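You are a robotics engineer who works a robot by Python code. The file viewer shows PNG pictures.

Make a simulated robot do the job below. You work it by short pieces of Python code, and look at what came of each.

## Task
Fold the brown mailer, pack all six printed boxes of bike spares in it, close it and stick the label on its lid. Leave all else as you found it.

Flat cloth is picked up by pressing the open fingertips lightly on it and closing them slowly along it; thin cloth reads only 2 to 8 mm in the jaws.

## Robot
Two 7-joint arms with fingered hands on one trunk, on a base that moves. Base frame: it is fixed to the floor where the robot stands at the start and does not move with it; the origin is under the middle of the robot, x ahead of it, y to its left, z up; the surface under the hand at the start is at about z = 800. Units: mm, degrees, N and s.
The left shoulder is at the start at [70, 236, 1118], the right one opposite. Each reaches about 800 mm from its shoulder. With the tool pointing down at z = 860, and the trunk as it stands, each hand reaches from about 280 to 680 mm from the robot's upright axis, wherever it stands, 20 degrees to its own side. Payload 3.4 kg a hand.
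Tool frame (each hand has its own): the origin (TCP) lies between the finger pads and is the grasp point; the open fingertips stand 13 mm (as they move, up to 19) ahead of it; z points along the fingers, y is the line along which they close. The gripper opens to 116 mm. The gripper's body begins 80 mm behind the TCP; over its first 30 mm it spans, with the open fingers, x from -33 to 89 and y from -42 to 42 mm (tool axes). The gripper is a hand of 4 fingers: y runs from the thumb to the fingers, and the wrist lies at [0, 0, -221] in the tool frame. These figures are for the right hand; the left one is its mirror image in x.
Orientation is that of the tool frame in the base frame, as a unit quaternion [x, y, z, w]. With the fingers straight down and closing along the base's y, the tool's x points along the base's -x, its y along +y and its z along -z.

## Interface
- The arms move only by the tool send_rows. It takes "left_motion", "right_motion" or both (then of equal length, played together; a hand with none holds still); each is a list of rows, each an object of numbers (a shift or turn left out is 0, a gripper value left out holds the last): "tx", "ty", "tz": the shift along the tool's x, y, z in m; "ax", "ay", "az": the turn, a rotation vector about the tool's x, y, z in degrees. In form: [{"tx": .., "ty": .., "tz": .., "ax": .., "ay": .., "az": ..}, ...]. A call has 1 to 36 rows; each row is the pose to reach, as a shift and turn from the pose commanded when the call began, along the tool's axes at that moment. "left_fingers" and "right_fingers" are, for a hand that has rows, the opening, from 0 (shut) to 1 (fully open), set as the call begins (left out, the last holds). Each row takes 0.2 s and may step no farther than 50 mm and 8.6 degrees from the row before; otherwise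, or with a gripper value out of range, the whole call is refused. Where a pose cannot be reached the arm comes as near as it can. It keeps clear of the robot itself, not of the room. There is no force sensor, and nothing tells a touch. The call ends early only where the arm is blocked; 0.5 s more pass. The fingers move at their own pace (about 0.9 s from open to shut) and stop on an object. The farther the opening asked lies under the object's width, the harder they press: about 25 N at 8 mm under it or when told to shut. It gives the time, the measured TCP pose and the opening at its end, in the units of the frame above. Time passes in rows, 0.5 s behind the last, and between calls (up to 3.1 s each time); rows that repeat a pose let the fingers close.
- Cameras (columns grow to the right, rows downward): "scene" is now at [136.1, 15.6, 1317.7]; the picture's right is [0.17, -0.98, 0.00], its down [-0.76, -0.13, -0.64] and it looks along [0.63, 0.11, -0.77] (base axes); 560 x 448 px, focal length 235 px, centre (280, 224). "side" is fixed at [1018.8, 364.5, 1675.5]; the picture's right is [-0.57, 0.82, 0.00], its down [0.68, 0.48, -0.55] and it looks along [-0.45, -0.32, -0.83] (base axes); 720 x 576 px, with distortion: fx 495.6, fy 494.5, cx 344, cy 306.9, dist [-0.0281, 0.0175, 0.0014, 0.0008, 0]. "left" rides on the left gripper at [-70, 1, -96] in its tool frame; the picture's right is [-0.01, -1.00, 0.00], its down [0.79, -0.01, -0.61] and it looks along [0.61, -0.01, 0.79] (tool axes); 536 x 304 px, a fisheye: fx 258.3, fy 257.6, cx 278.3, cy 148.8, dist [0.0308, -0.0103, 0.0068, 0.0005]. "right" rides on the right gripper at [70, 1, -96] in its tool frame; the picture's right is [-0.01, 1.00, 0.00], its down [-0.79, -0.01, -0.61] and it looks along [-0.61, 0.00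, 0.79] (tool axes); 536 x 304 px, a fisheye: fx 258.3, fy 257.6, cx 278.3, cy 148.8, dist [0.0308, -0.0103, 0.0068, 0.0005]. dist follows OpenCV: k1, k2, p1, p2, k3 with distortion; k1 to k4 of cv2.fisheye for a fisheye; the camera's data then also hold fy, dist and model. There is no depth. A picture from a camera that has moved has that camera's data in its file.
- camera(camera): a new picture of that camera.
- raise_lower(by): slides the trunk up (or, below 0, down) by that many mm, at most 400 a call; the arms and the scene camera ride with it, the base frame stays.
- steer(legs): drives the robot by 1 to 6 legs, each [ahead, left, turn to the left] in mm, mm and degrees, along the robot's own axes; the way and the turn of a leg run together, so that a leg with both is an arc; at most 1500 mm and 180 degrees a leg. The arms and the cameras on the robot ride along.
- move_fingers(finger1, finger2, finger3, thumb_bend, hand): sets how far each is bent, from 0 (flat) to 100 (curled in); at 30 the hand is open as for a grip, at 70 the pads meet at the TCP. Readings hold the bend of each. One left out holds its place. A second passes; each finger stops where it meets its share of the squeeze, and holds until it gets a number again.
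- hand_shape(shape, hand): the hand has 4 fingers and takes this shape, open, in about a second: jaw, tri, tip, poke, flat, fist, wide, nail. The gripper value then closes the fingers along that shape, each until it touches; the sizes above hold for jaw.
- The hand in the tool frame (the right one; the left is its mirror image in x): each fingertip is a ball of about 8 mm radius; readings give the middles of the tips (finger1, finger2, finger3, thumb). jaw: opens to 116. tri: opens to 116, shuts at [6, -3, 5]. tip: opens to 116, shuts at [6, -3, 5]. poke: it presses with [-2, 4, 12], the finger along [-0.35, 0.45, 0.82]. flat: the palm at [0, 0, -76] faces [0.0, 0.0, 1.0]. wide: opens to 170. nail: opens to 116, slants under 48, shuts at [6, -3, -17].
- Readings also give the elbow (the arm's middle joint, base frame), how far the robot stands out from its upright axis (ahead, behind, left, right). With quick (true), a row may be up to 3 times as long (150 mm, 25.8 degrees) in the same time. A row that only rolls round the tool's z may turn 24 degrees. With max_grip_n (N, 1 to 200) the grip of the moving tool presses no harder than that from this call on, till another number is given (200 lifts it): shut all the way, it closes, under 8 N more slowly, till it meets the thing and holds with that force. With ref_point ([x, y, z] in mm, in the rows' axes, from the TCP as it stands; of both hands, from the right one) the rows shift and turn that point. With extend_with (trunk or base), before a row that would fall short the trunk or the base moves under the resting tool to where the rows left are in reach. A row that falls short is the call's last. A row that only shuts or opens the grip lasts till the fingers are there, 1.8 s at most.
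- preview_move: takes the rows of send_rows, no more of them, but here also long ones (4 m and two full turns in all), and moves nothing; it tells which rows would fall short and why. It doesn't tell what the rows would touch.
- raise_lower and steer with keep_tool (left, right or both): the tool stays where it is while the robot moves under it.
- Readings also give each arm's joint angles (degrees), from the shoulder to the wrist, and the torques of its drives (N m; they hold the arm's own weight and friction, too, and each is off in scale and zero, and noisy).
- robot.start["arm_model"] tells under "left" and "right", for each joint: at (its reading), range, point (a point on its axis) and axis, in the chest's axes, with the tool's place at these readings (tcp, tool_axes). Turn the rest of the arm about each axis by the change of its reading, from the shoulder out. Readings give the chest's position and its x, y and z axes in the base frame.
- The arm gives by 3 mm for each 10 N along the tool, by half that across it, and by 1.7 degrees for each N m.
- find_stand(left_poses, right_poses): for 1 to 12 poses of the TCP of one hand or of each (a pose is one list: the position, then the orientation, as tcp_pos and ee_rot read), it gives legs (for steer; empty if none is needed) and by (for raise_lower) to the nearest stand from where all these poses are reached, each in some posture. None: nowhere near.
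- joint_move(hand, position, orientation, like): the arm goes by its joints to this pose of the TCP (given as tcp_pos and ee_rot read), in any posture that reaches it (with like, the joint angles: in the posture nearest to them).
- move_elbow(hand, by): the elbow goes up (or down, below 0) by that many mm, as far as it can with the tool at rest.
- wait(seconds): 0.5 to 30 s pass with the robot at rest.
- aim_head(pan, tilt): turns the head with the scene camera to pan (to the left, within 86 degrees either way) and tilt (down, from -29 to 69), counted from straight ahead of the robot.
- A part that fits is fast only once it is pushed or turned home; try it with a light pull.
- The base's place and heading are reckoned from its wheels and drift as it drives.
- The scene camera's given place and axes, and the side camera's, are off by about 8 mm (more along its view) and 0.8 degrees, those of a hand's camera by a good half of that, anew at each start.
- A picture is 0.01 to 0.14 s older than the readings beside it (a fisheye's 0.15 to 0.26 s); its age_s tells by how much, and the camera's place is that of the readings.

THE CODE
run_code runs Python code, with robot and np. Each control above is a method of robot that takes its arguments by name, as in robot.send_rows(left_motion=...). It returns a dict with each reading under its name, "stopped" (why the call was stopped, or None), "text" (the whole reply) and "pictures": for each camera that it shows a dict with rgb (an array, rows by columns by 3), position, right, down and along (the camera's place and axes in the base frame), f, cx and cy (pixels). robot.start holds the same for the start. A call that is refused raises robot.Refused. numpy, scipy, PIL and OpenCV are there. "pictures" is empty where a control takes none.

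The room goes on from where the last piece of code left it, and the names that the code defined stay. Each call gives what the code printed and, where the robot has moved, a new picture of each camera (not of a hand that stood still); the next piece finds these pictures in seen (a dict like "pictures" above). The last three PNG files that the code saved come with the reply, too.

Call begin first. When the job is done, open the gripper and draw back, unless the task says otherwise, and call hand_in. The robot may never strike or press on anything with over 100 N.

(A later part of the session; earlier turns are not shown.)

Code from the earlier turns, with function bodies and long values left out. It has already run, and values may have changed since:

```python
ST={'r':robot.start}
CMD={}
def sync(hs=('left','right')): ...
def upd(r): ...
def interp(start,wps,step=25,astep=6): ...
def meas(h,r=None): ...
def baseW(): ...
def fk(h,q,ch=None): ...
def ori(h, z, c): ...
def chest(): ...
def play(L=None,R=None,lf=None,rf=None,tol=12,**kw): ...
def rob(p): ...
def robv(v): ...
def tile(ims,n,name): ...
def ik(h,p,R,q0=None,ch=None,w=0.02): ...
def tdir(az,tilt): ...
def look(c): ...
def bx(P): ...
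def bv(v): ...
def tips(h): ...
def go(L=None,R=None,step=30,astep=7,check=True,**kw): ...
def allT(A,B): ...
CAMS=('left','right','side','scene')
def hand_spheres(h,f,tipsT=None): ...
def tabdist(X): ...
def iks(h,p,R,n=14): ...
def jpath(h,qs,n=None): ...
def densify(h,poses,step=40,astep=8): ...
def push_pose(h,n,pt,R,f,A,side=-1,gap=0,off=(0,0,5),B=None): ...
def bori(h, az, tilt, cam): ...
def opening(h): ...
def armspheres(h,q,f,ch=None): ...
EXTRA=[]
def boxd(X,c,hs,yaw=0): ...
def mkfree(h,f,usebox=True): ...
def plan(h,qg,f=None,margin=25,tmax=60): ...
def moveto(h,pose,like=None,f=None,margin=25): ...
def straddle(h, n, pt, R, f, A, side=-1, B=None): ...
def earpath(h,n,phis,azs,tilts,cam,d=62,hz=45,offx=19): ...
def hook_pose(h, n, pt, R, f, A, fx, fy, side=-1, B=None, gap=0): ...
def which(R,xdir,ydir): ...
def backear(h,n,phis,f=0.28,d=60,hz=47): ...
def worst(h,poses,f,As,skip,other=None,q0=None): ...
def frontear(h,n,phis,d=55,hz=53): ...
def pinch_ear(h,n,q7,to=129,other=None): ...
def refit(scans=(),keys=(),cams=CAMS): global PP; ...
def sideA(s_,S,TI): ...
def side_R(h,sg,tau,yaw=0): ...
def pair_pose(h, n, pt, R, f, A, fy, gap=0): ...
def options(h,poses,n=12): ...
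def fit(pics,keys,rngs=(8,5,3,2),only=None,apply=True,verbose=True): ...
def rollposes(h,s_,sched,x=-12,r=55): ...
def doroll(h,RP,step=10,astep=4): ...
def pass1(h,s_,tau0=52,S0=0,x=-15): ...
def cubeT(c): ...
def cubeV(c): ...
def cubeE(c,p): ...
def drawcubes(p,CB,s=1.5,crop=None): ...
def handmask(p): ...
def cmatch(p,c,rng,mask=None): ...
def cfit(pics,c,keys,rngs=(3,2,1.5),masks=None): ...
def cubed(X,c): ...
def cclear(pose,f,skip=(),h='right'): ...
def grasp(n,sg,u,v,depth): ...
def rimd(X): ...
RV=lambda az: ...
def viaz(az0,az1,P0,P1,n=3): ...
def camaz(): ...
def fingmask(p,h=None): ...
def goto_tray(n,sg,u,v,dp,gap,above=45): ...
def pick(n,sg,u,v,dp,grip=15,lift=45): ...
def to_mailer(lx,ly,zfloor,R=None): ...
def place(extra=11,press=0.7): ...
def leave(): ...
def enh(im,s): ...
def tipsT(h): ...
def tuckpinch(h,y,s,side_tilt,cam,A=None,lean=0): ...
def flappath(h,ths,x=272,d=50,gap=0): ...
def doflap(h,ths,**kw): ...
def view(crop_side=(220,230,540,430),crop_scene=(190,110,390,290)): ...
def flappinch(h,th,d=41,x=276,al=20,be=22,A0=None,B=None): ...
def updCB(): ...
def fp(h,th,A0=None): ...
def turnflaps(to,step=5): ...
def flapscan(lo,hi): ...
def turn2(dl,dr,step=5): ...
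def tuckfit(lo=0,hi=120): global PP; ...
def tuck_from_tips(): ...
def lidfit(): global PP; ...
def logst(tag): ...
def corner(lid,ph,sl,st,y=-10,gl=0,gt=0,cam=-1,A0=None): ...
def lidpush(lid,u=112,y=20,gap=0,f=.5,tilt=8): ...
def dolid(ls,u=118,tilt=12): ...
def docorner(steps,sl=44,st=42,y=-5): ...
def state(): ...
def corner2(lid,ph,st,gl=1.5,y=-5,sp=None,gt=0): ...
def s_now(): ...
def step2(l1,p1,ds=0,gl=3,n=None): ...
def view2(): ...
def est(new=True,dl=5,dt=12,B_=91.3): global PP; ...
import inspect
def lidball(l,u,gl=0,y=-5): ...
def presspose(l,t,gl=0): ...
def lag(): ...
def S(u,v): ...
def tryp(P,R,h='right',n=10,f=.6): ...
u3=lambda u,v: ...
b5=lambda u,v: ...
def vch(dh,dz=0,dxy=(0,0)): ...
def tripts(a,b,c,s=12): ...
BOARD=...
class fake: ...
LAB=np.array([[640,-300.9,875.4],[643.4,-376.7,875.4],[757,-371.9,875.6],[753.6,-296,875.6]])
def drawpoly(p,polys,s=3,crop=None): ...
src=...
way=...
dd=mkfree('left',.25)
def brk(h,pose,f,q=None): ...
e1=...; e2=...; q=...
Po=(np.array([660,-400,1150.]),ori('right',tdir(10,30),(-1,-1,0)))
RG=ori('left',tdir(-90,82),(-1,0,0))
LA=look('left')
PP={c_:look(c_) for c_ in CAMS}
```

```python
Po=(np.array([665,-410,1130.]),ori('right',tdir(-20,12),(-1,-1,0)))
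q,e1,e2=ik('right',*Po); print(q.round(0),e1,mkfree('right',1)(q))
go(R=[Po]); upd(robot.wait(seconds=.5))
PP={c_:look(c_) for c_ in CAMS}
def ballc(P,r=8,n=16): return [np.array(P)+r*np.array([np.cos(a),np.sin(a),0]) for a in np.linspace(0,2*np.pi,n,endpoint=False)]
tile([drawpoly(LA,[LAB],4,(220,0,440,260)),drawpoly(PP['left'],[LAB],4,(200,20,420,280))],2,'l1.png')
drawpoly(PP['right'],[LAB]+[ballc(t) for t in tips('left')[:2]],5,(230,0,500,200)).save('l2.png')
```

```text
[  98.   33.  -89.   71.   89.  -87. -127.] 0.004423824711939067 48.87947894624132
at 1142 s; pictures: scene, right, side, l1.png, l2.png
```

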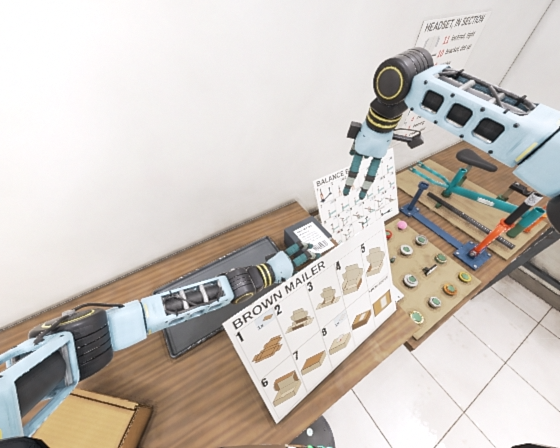

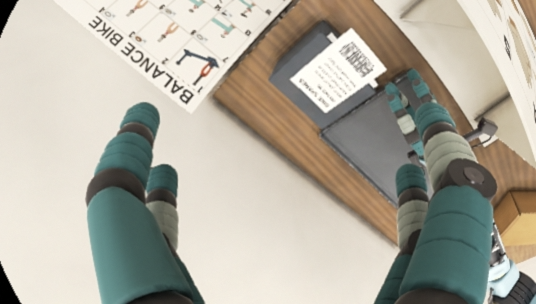

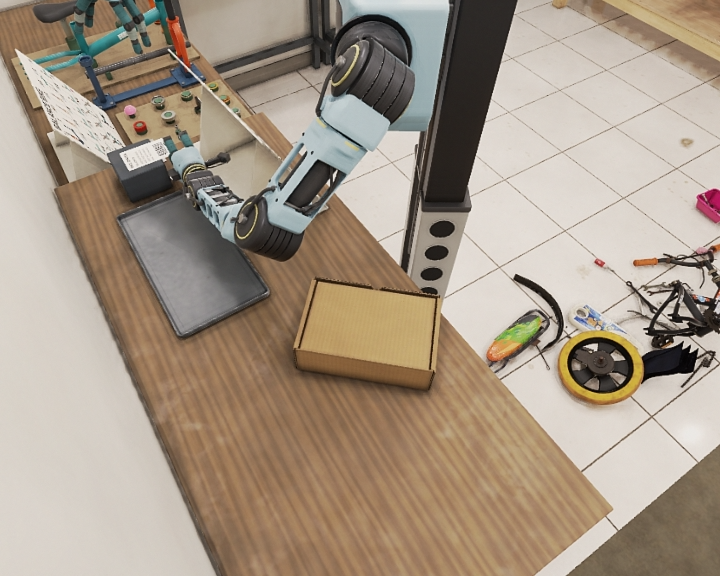

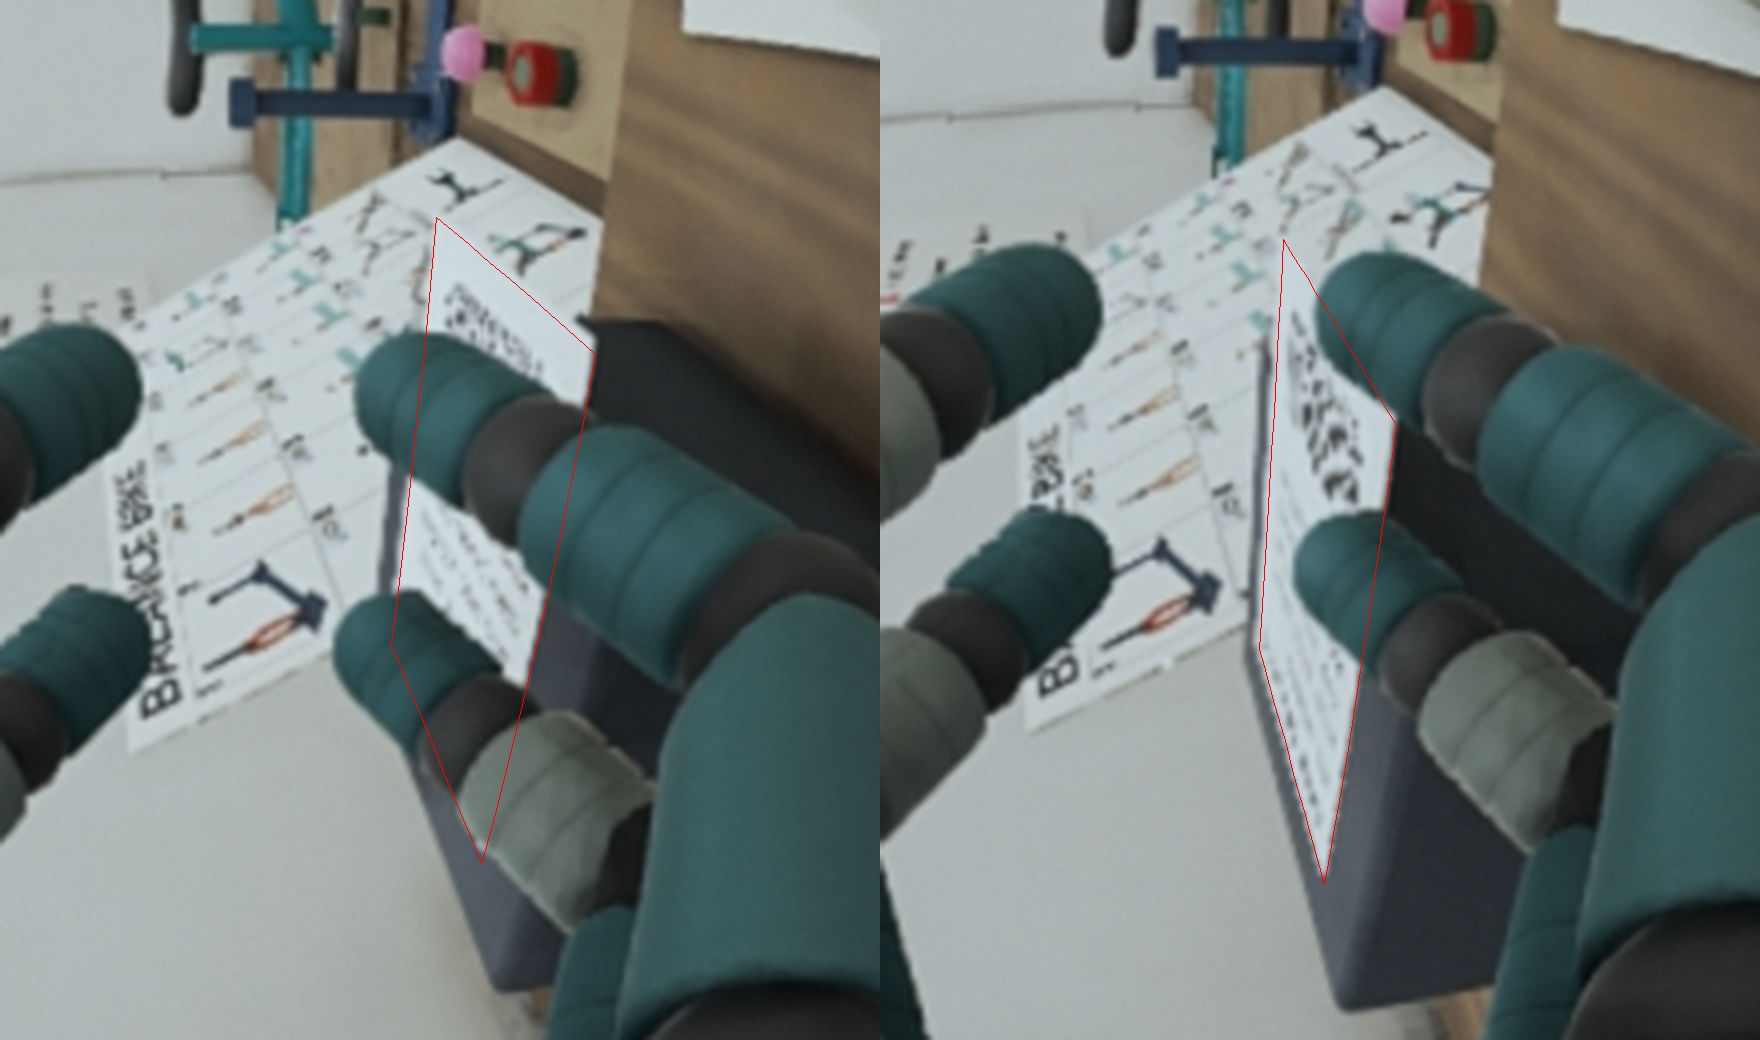

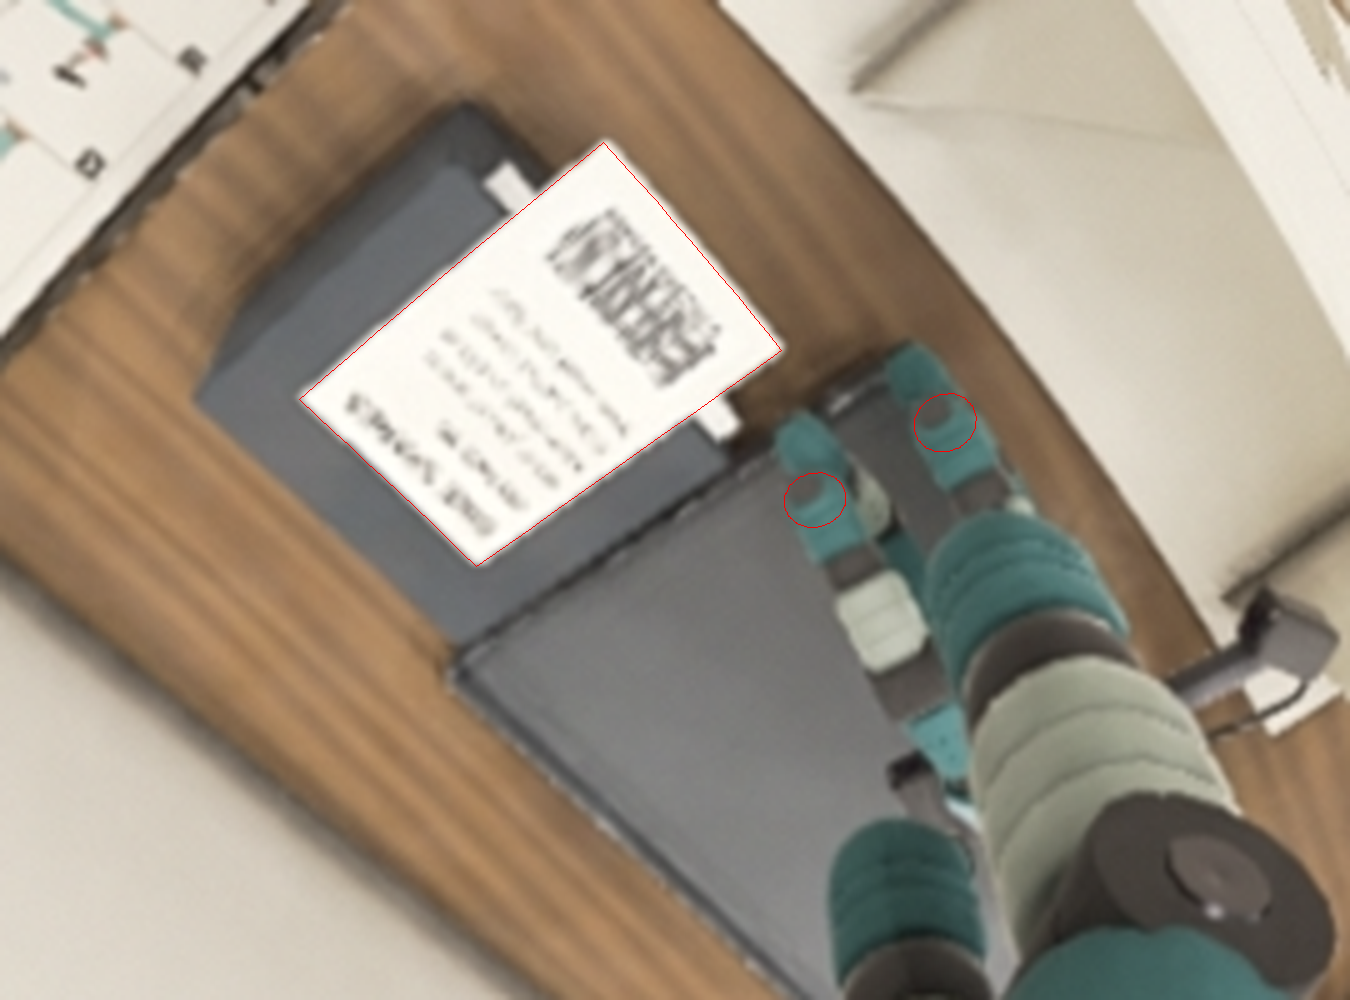

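```python
go(L=[(np.array([631,-283,881.]),RG)],step=8); print(meas('left')[0].round(1),tips('left').round(1).tolist())
go(L=[(np.array([632.5,-305,878.5]),RG),(np.array([634,-332,877.]),RG)],step=8); upd(robot.wait(seconds=.5))
print(meas('left')[0].round(1),tips('left').round(1).tolist(),ST['r']['left_joint angles'])
PP={c_:look(c_) for c_ in CAMS}
def lview(n,lab=[LAB]):
    tile([drawpoly(PP['left'],lab,3.5,(150,0,420,280)),drawpoly(PP['right'],lab,5,(250,0,450,196))],2,n)
lview('l3.png')
```

```text
[ 629.8 -283.4  880.8] [[610.9, -290.5, 900.0], [649.2, -290.2, 899.1], [648.2, -285.3, 860.2], [611.5, -286.2, 861.5]]
[ 632.9 -332.7  875.9] [[614.0, -339.7, 895.1], [652.3, -339.5, 894.2], [651.3, -334.6, 855.3], [614.6, -335.5, 856.6]] [42.3, 7.8, -84.7, 52.1, 31.3, 21.5, 17.1]
at 1145 s; pictures: scene, left, side, l3.png
```

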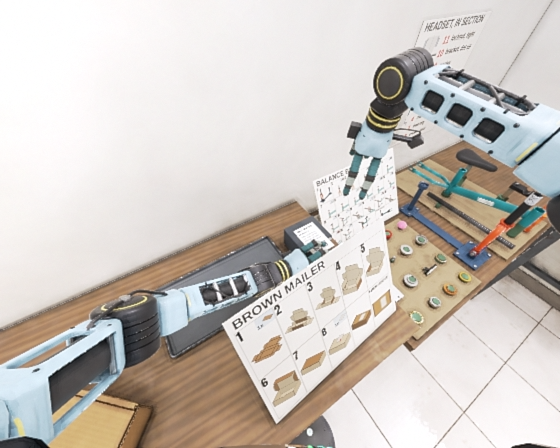

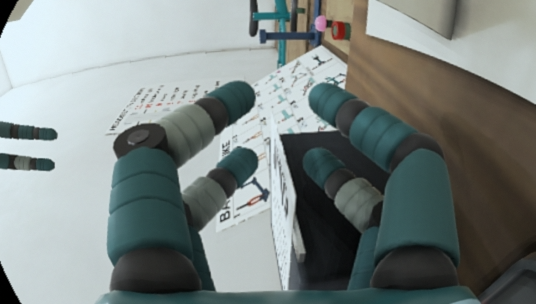

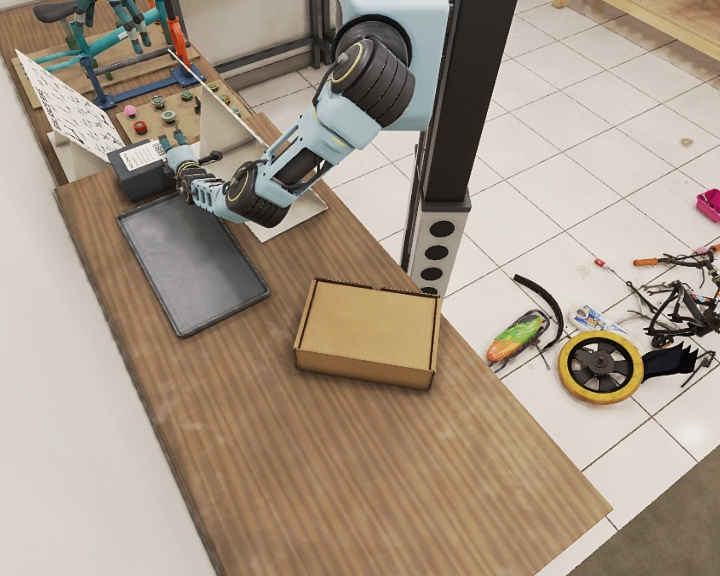

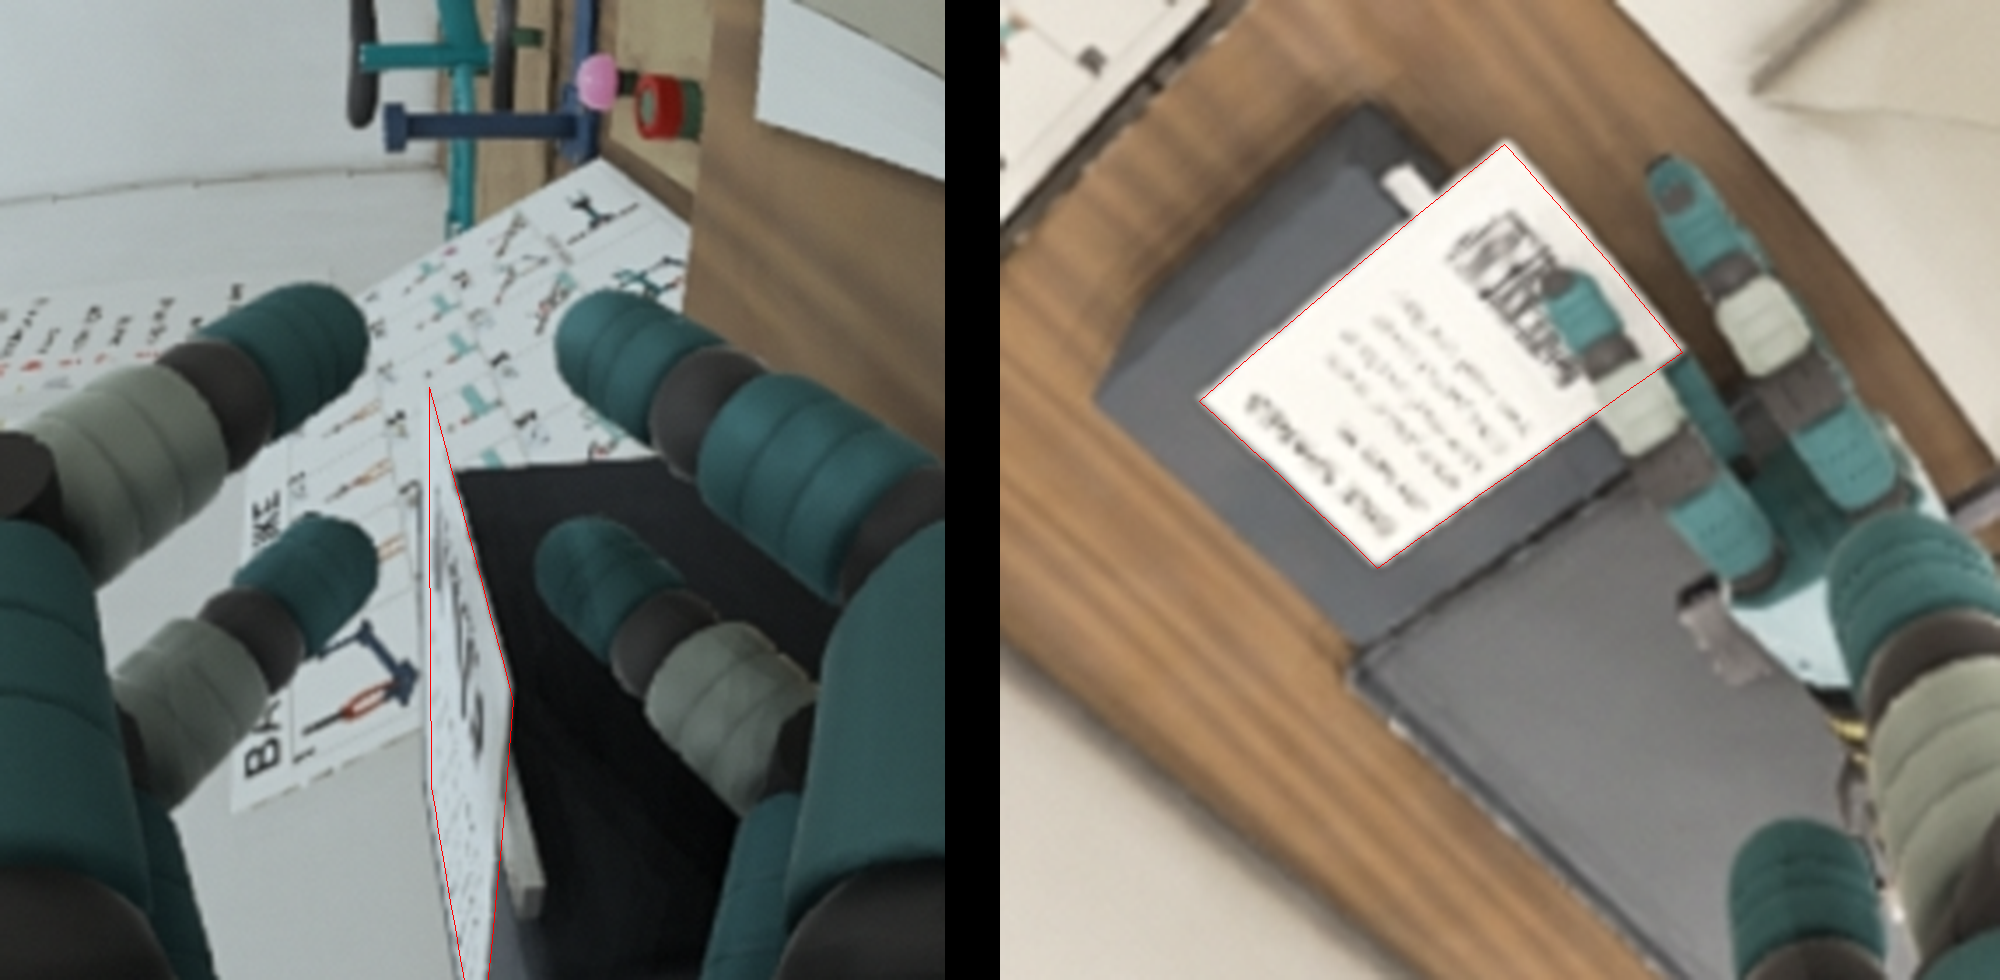

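```python
go(L=[(np.array([635.5,-332,877.8]),RG)],step=8)
play(L=[CMD['left']]*2,lf=0,max_grip_n=15); upd(robot.wait(seconds=.7))
print(meas('left')[0].round(1),tips('left').round(1).tolist(),ST['r']['left_opening'],ST['r']['left_bend'])
PP={c_:look(c_) for c_ in CAMS}; lview('l4.png')
```

```text
[ 633.9 -332.1  876.9] [[616.0, -337.2, 883.1], [653.1, -336.4, 882.4], [652.9, -334.7, 871.6], [616.5, -335.8, 874.2]] 0.1 [71.0, 71.0, 72.0, 70.0]
at 1148 s; pictures: scene, left, side, l4.png
```

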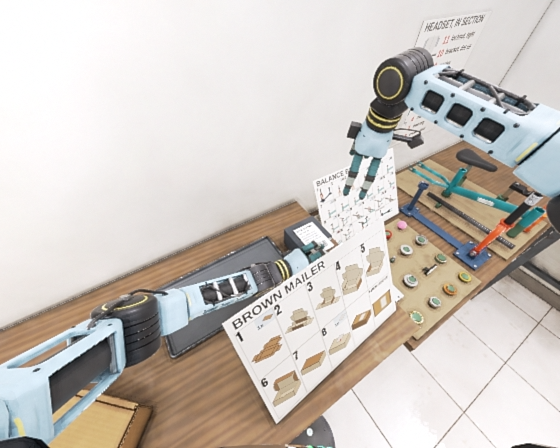

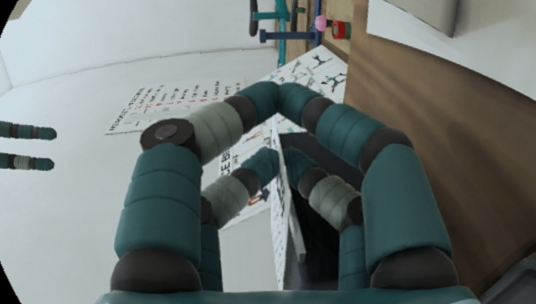

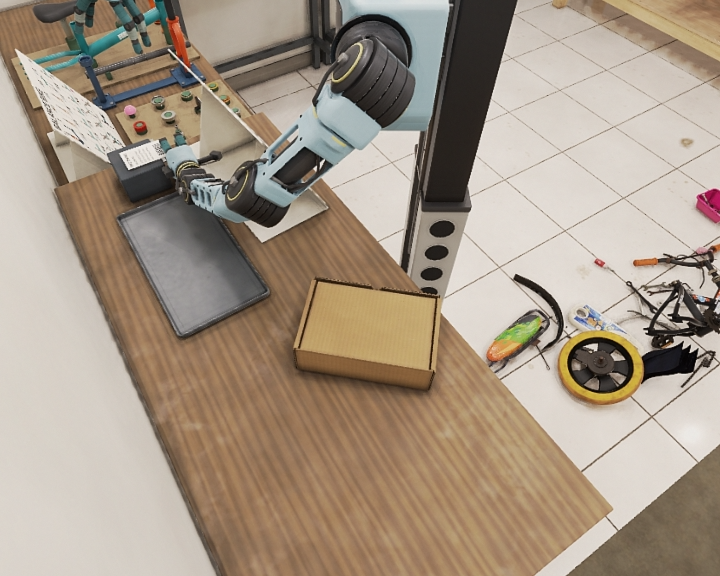

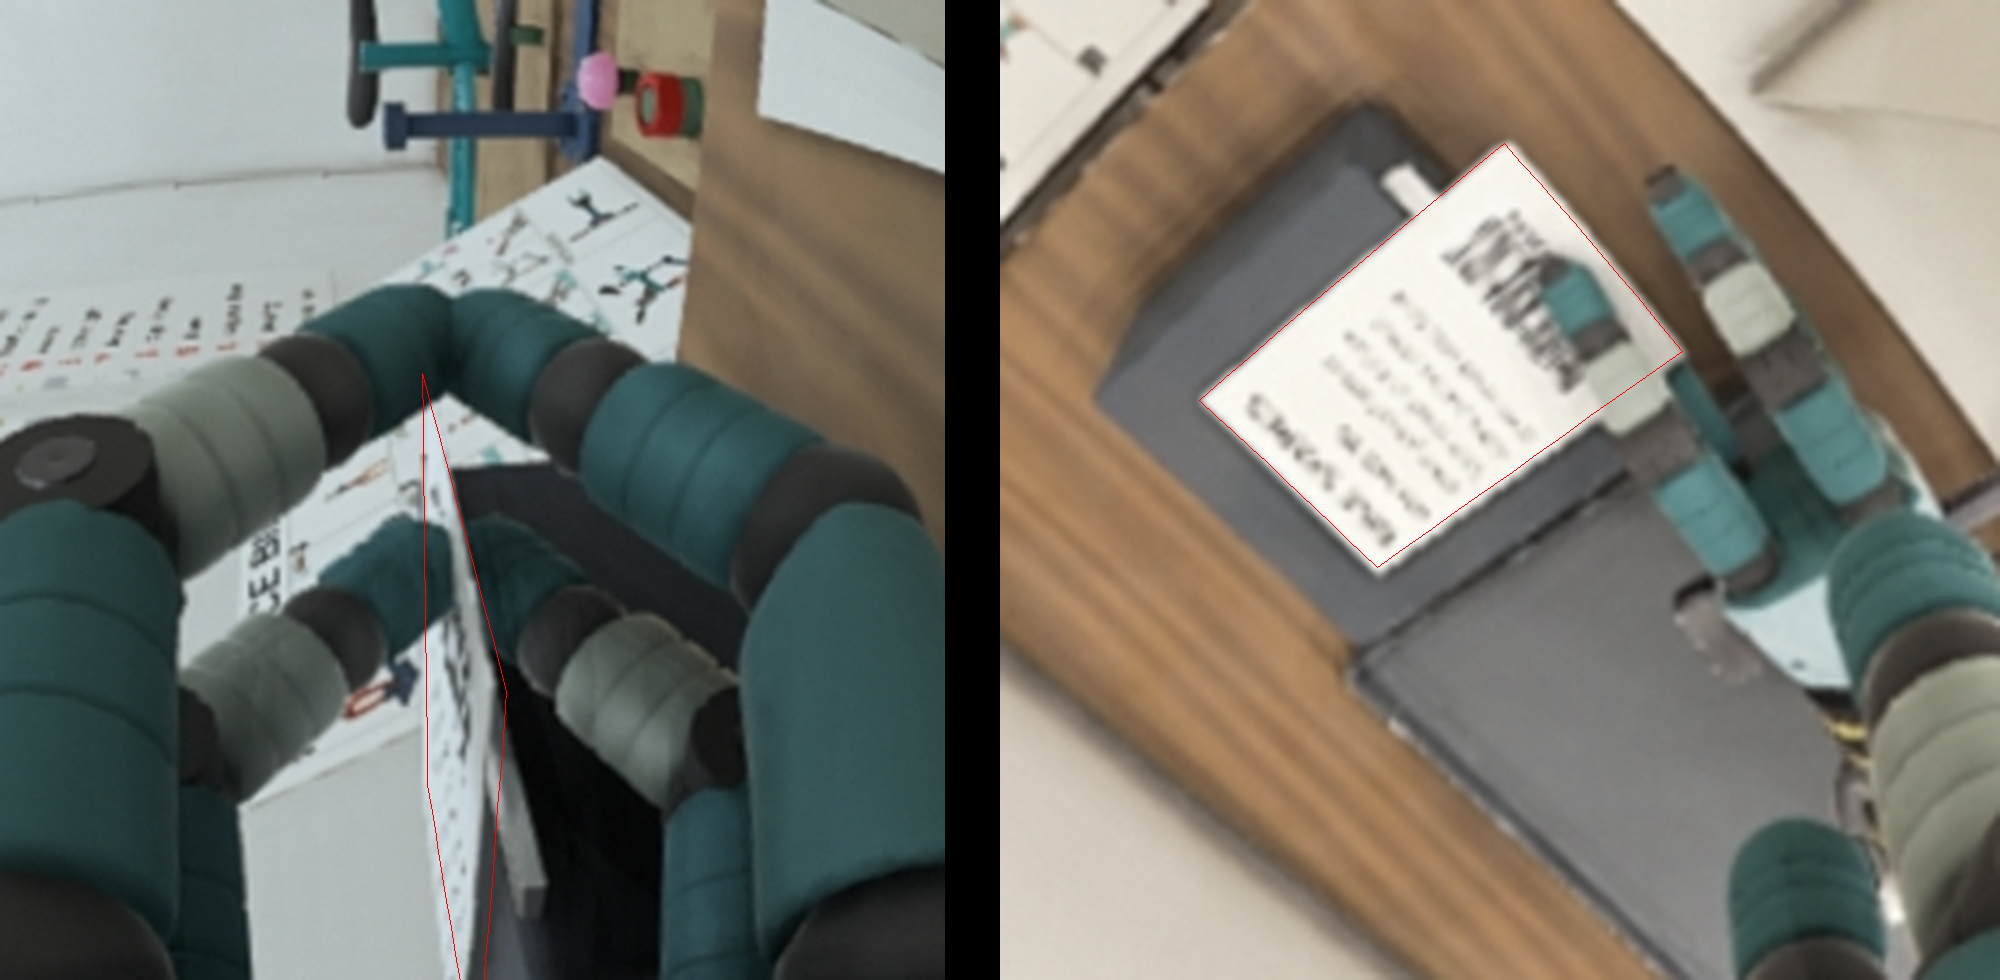

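```python
p0=CMD['left'][0].copy()
go(L=[(p0+[0,0,12],RG)],step=3); upd(robot.wait(seconds=.7))
print(meas('left')[0].round(1),tips('left').round(1).tolist(),ST['r']['left_opening'],ST['r']['left_bend'])
PP={c_:look(c_) for c_ in CAMS}; lview('l5.png',[LAB+[0,0,13]])
```

```text
[ 634.9 -332.2  888.5] [[616.9, -337.3, 894.7], [654.0, -336.5, 894.0], [653.8, -334.8, 883.2], [617.4, -335.9, 885.8]] 0.1 [71.0, 71.0, 72.0, 70.0]
at 1150 s; pictures: scene, left, side, l5.png
```

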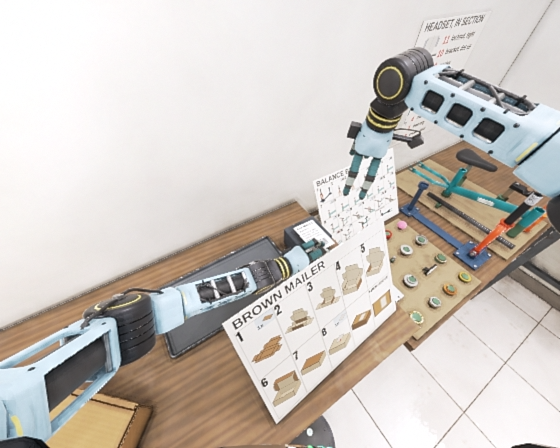

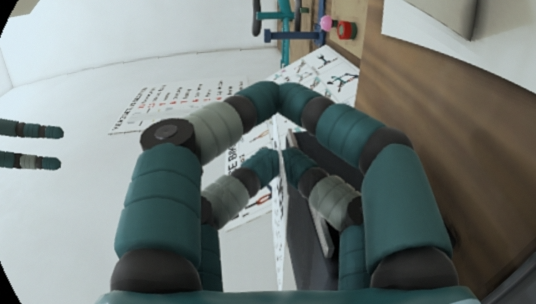

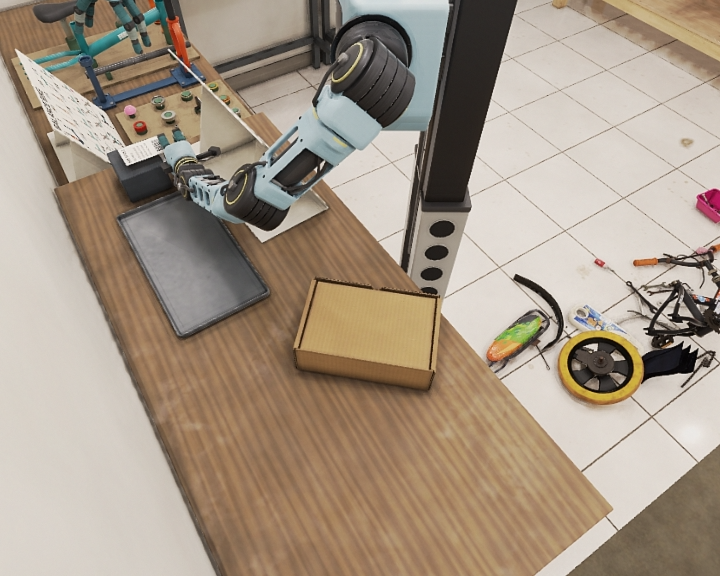

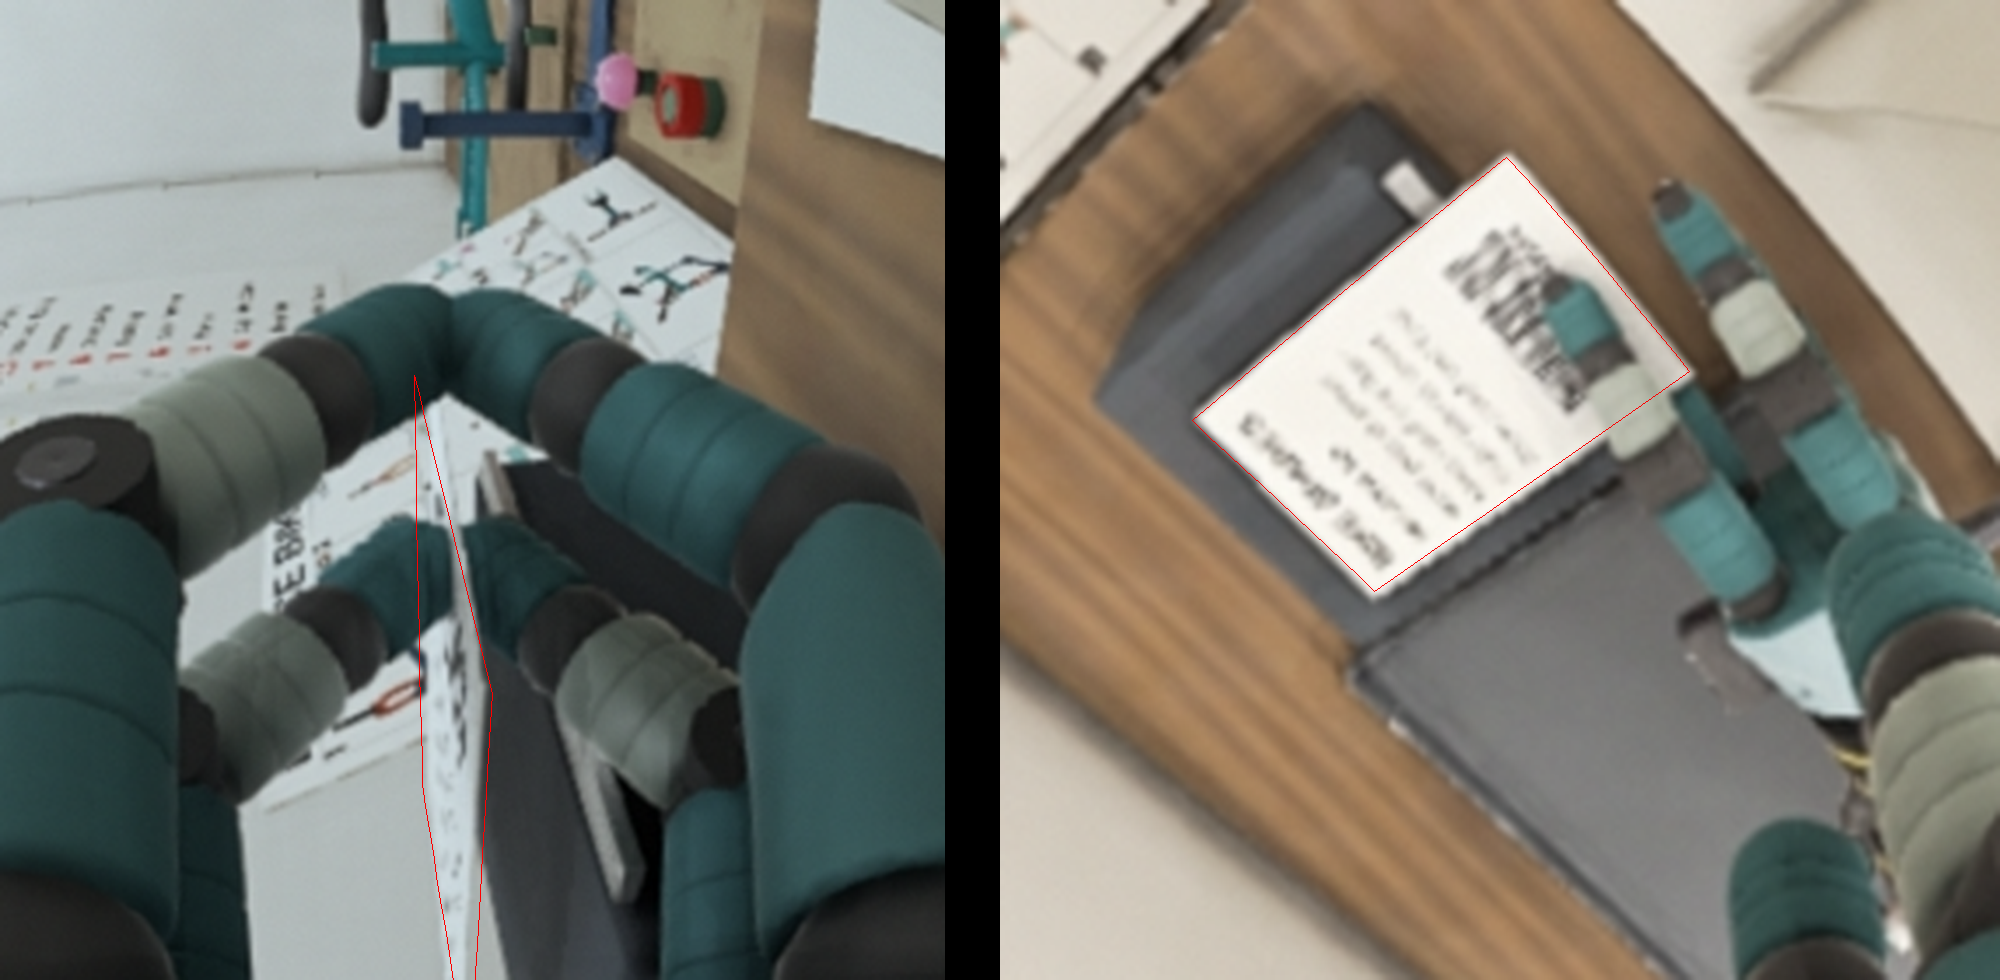

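```python
way=[(np.array([635.5,-325,915.]),RG),(np.array([640,-285,940.]),RG),(np.array([690,-235,985.]),RG),(np.array([695,-215,1010.]),RG)]
q=None
for ps in interp(CMD['left'],way,25,7):
    q,b_=brk('left',ps,0,q); print(ps[0].round(0),{k:v[0] for k,v in b_.items()},round(mkfree('left',0)(q)))
go(L=way,step=10); upd(robot.wait(seconds=.7))
PP={c_:look(c_) for c_ in CAMS}
pm,Rm=meas('left'); LT=Rm.inv().apply(LAB+[0,0,12]-np.array([634.9,-332.2,888.5])); print(LT.round(1))
tile([drawpoly(PP['left'],[Rm.apply(LT)+pm],3.5,(150,0,420,304)),drawpoly(PP['right'],[Rm.apply(LT)+pm],3.5,(220,0,536,304))],2,'l6.png')
```

```text
[ 636. -328.  902.] {'tray': 51, 'block': 7, 'bar': -1, 'table': 58, 'board': 33} 7
[ 636. -325.  915.] {'tray': 64, 'block': 8, 'bar': -1, 'table': 71, 'board': 35} 8
[ 638. -305.  928.] {'tray': 69, 'block': 16, 'bar': 16, 'table': 83, 'board': 41} 16
[ 640. -285.  940.] {'tray': 75, 'block': 35, 'bar': 37, 'table': 96, 'board': 48} 35
[ 652. -272.  951.] {'tray': 85, 'block': 49, 'bar': 54, 'table': 107, 'board': 54} 49
[ 665. -260.  962.] {'tray': 96, 'block': 65, 'bar': 71, 'table': 118, 'board': 60} 60
[ 678. -248.  974.] {'tray': 107, 'block': 81, 'bar': 86, 'table': 130, 'board': 66} 66
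[ 690. -235.  985.] {'tray': 118, 'block': 97, 'bar': 102, 'table': 141, 'board': 72} 72
[ 692. -225.  998.] {'tray': 131, 'block': 113, 'bar': 118, 'table': 153, 'board': 68} 68
[ 695. -215. 1010.] {'tray': 143, 'block': 129, 'bar': 134, 'table': 166, 'board': 66} 66
[[  5.1  -5.5 -30.8]
 [  8.5   5.2  44.2]
 [122.1   4.6  39.5]
 [118.7  -6.2 -35.6]]
at 1155 s; pictures: scene, left, side
```

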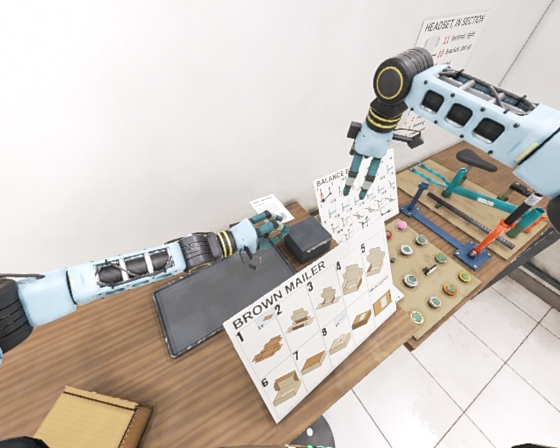

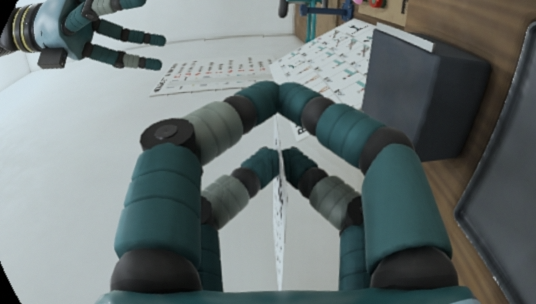

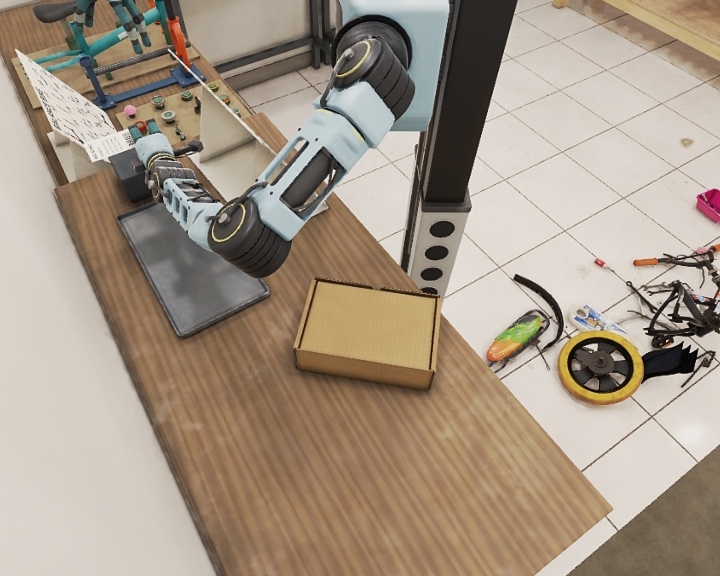

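```python
Pr=PP['right']; pm,Rm=meas('left')
drawpoly(Pr,[Rm.apply(LT*[1,0,1])+pm],4,(220,60,536,304)).save('l7.png')
drawpoly(PP['left'],[Rm.apply(LT*[1,0,1])+pm],4,(180,60,380,304)).save('l8.png')
def laypose(th,cx=0,cy=0,gap=1.,ph=0):
    # label tilted by th about its far edge; label frame: a long (towards far end), b width (tool z)
    a=np.array([np.cos(np.radians(th)),0,-np.sin(np.radians(th))]); b=np.array([0,-1.,0]); n=np.cross(b,a)
    E=np.array([cx+57,cy,LIDZ+gap]); return E,a,b
LIDZ=78.5
with fake(80,50):
    for th in (33,):
        E,a,b=laypose(th); R=ori('left',bv(b),bv(-a)); P=bx(E-a*120.5)-bv(b)*2
        tryp(P,R,'left',14,0.1)
print(chest()[0])
```

```text
[  48.   42. -107.   85. -163.  -50. -122.] clear 11 margin 1 elb [  71.  495. 1169.]
    [  -7.  -15.   13.   85.   74. -101.  -73.] clear 11 margin 8 elb [ 137.  223. 1056.]
    [ -3.  21. -26.  85. 116. -68. -76.] clear 11 margin 44 elb [  32.  334. 1063.]
    [  43.   43. -101.   85.   10.   49.   62.] clear 11 margin 46 elb [  61.  488. 1160.]
    [ 20.  41. -67.  85. -23.  51.  83.] clear 11 margin 59 elb [  27.  438. 1117.]
    [ -2.  24. -29.  85. -61.  66. 103.] clear 11 margin 47 elb [  28.  345. 1067.]
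[ 233.58   55.46 1273.5 ]
at 1155 s; pictures: l7.png, l8.png
```

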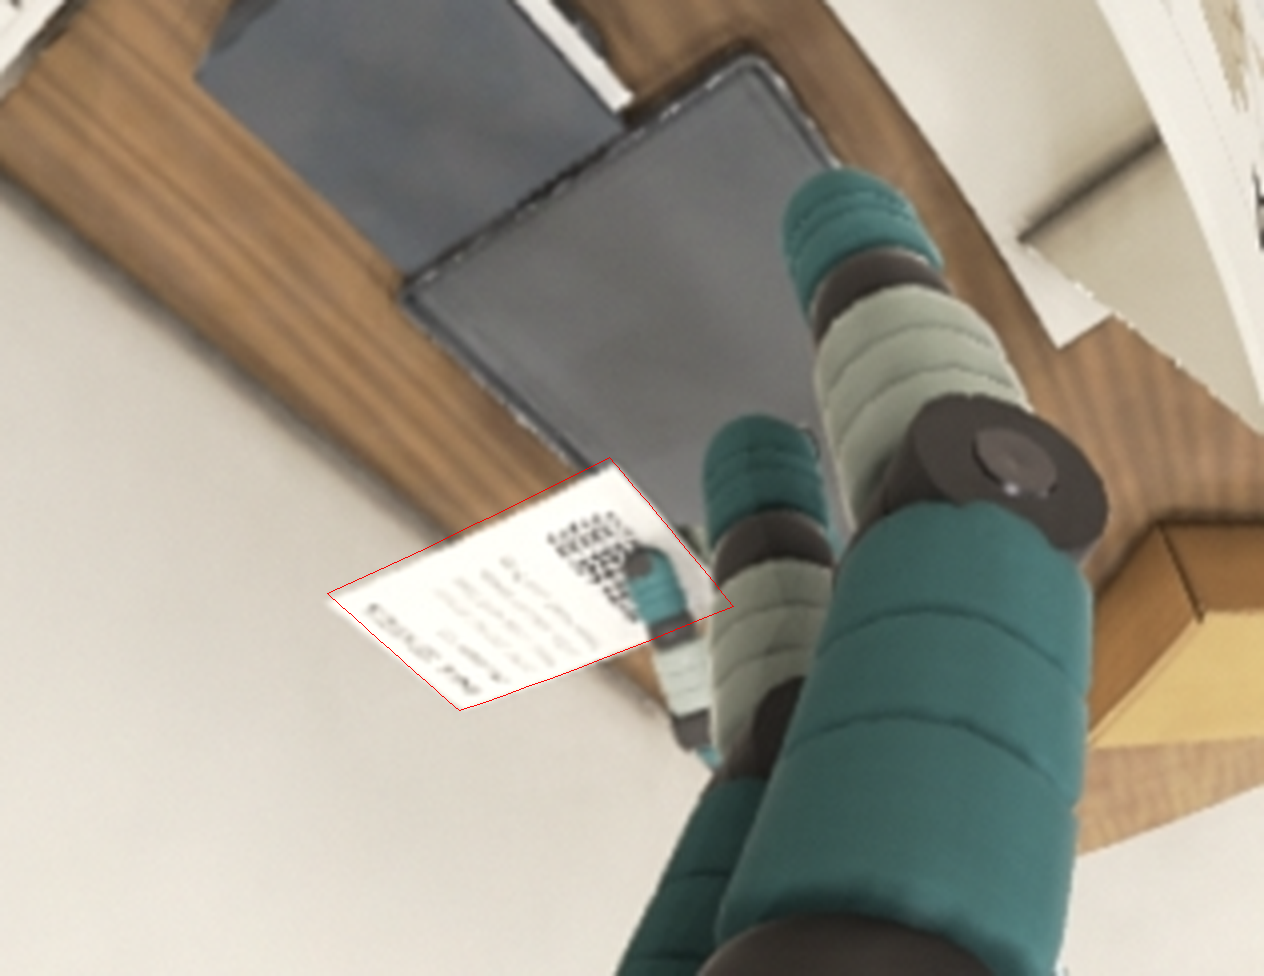

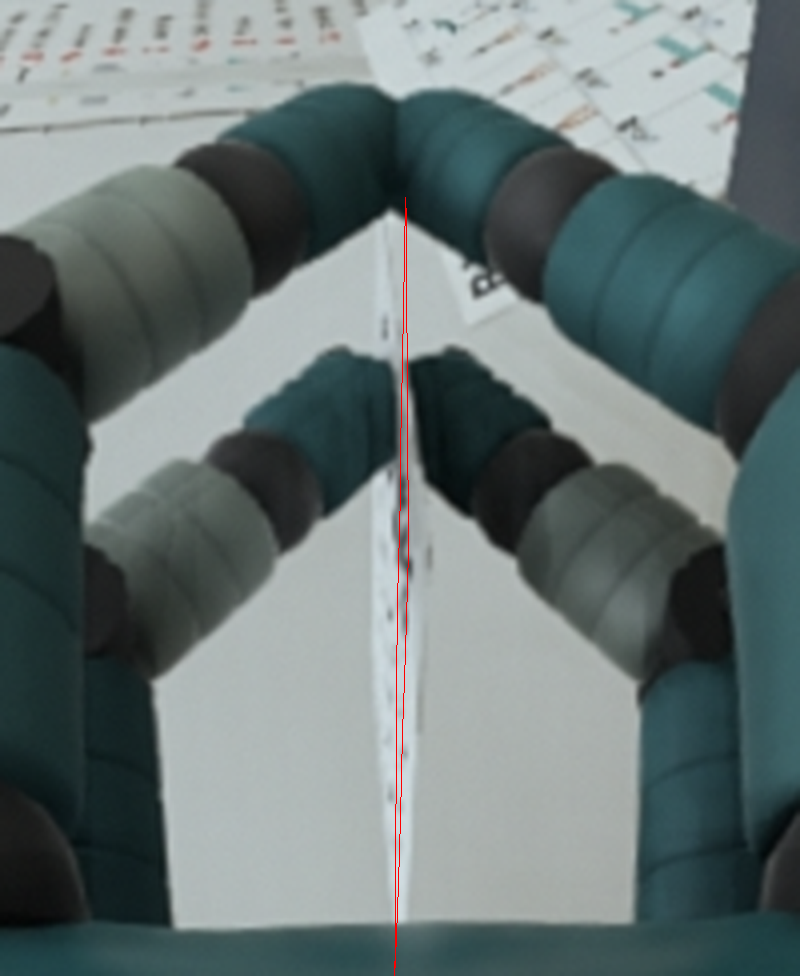

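```python
PRk=(rob(np.array([430,-170,1200.])),ori('right',robv(np.array((0.3,.6,-.7))),robv(np.array((0,-1,0.)))))
moveto('right',PRk,like=[81,75,-77,131,98,-51,-135],f=.3,margin=40)
upd(robot.raise_lower(by=40)); sync()
print(meas('left')[0],chest()[0],ST['r']['right_joint angles'])
tgt=(np.array([665,-120,1075.]),RG); q,e1,e2=ik('left',*tgt); print(q.round(0),e1)
o=[]
for dh in range(0,81,10):
    with fake(dh,0,q):
        p_,R_,_=fk('left',q); X=R_.apply(LT)+p_
        o.append((round(mkfree('left',0)(q)),round(mkfree('right',.3)(ST['r']['right_joint angles'])),round(((915-0.051*(X[:,1]-100))-X[:,0]).min())))
print(o)
```

```text
[ 694.47 -216.07 1048.3 ] [ 231.1    56.71 1313.2 ] [86.4, 82.7, -69.3, 127.8, 114.0, -61.8, -143.9]
[ 48.  65. -83. 116.  38.  12.  20.] 0.004049215360143422
[(45, 162, 141), (68, 143, 107), (112, 149, 90), (164, 166, 92), (168, 183, 112), (151, 175, 149), (149, 167, 203), (149, 162, 272), (149, 168, 354)]
at 1162 s; pictures: scene, right, left, side
```

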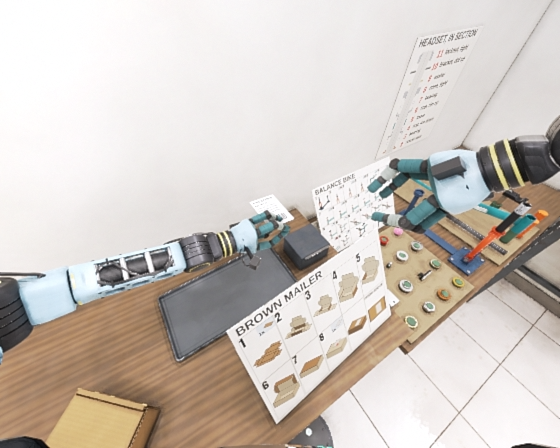

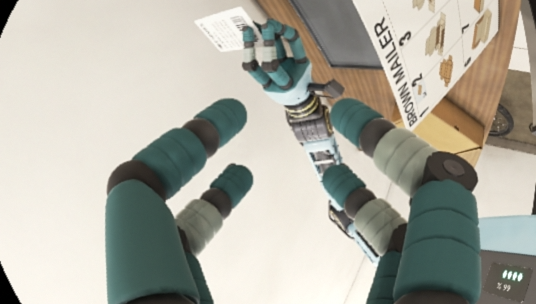

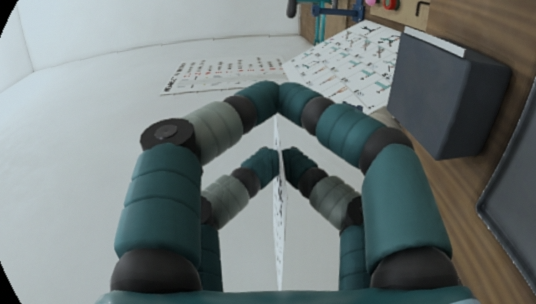

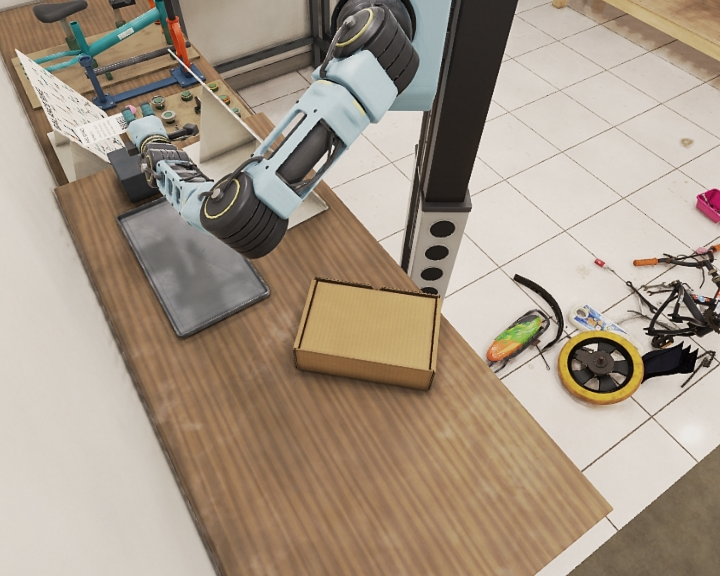

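```python
go(L=[tgt],step=20)
r=upd(robot.steer(legs=[[0,0,40]])); sync(); print(r.get('stopped'),baseW())
if not r.get('stopped'):
    r=upd(robot.steer(legs=[[0,0,40]])); sync(); print(r.get('stopped'),baseW())
upd(robot.aim_head(pan=0,tilt=58))
print(meas('left')[0],meas('right')[0],ST['r']['left_opening'])
PP={c_:look(c_) for c_ in CAMS}
view()
```

```text
None [227.75  57.    10.  ]
None [228.92  60.11  50.2 ]
[ 477.33  456.35 1075.8 ] [ 637.64  273.34 1237.9 ] 0.1
at 1170 s; pictures: scene, right, left, side, o.png
```

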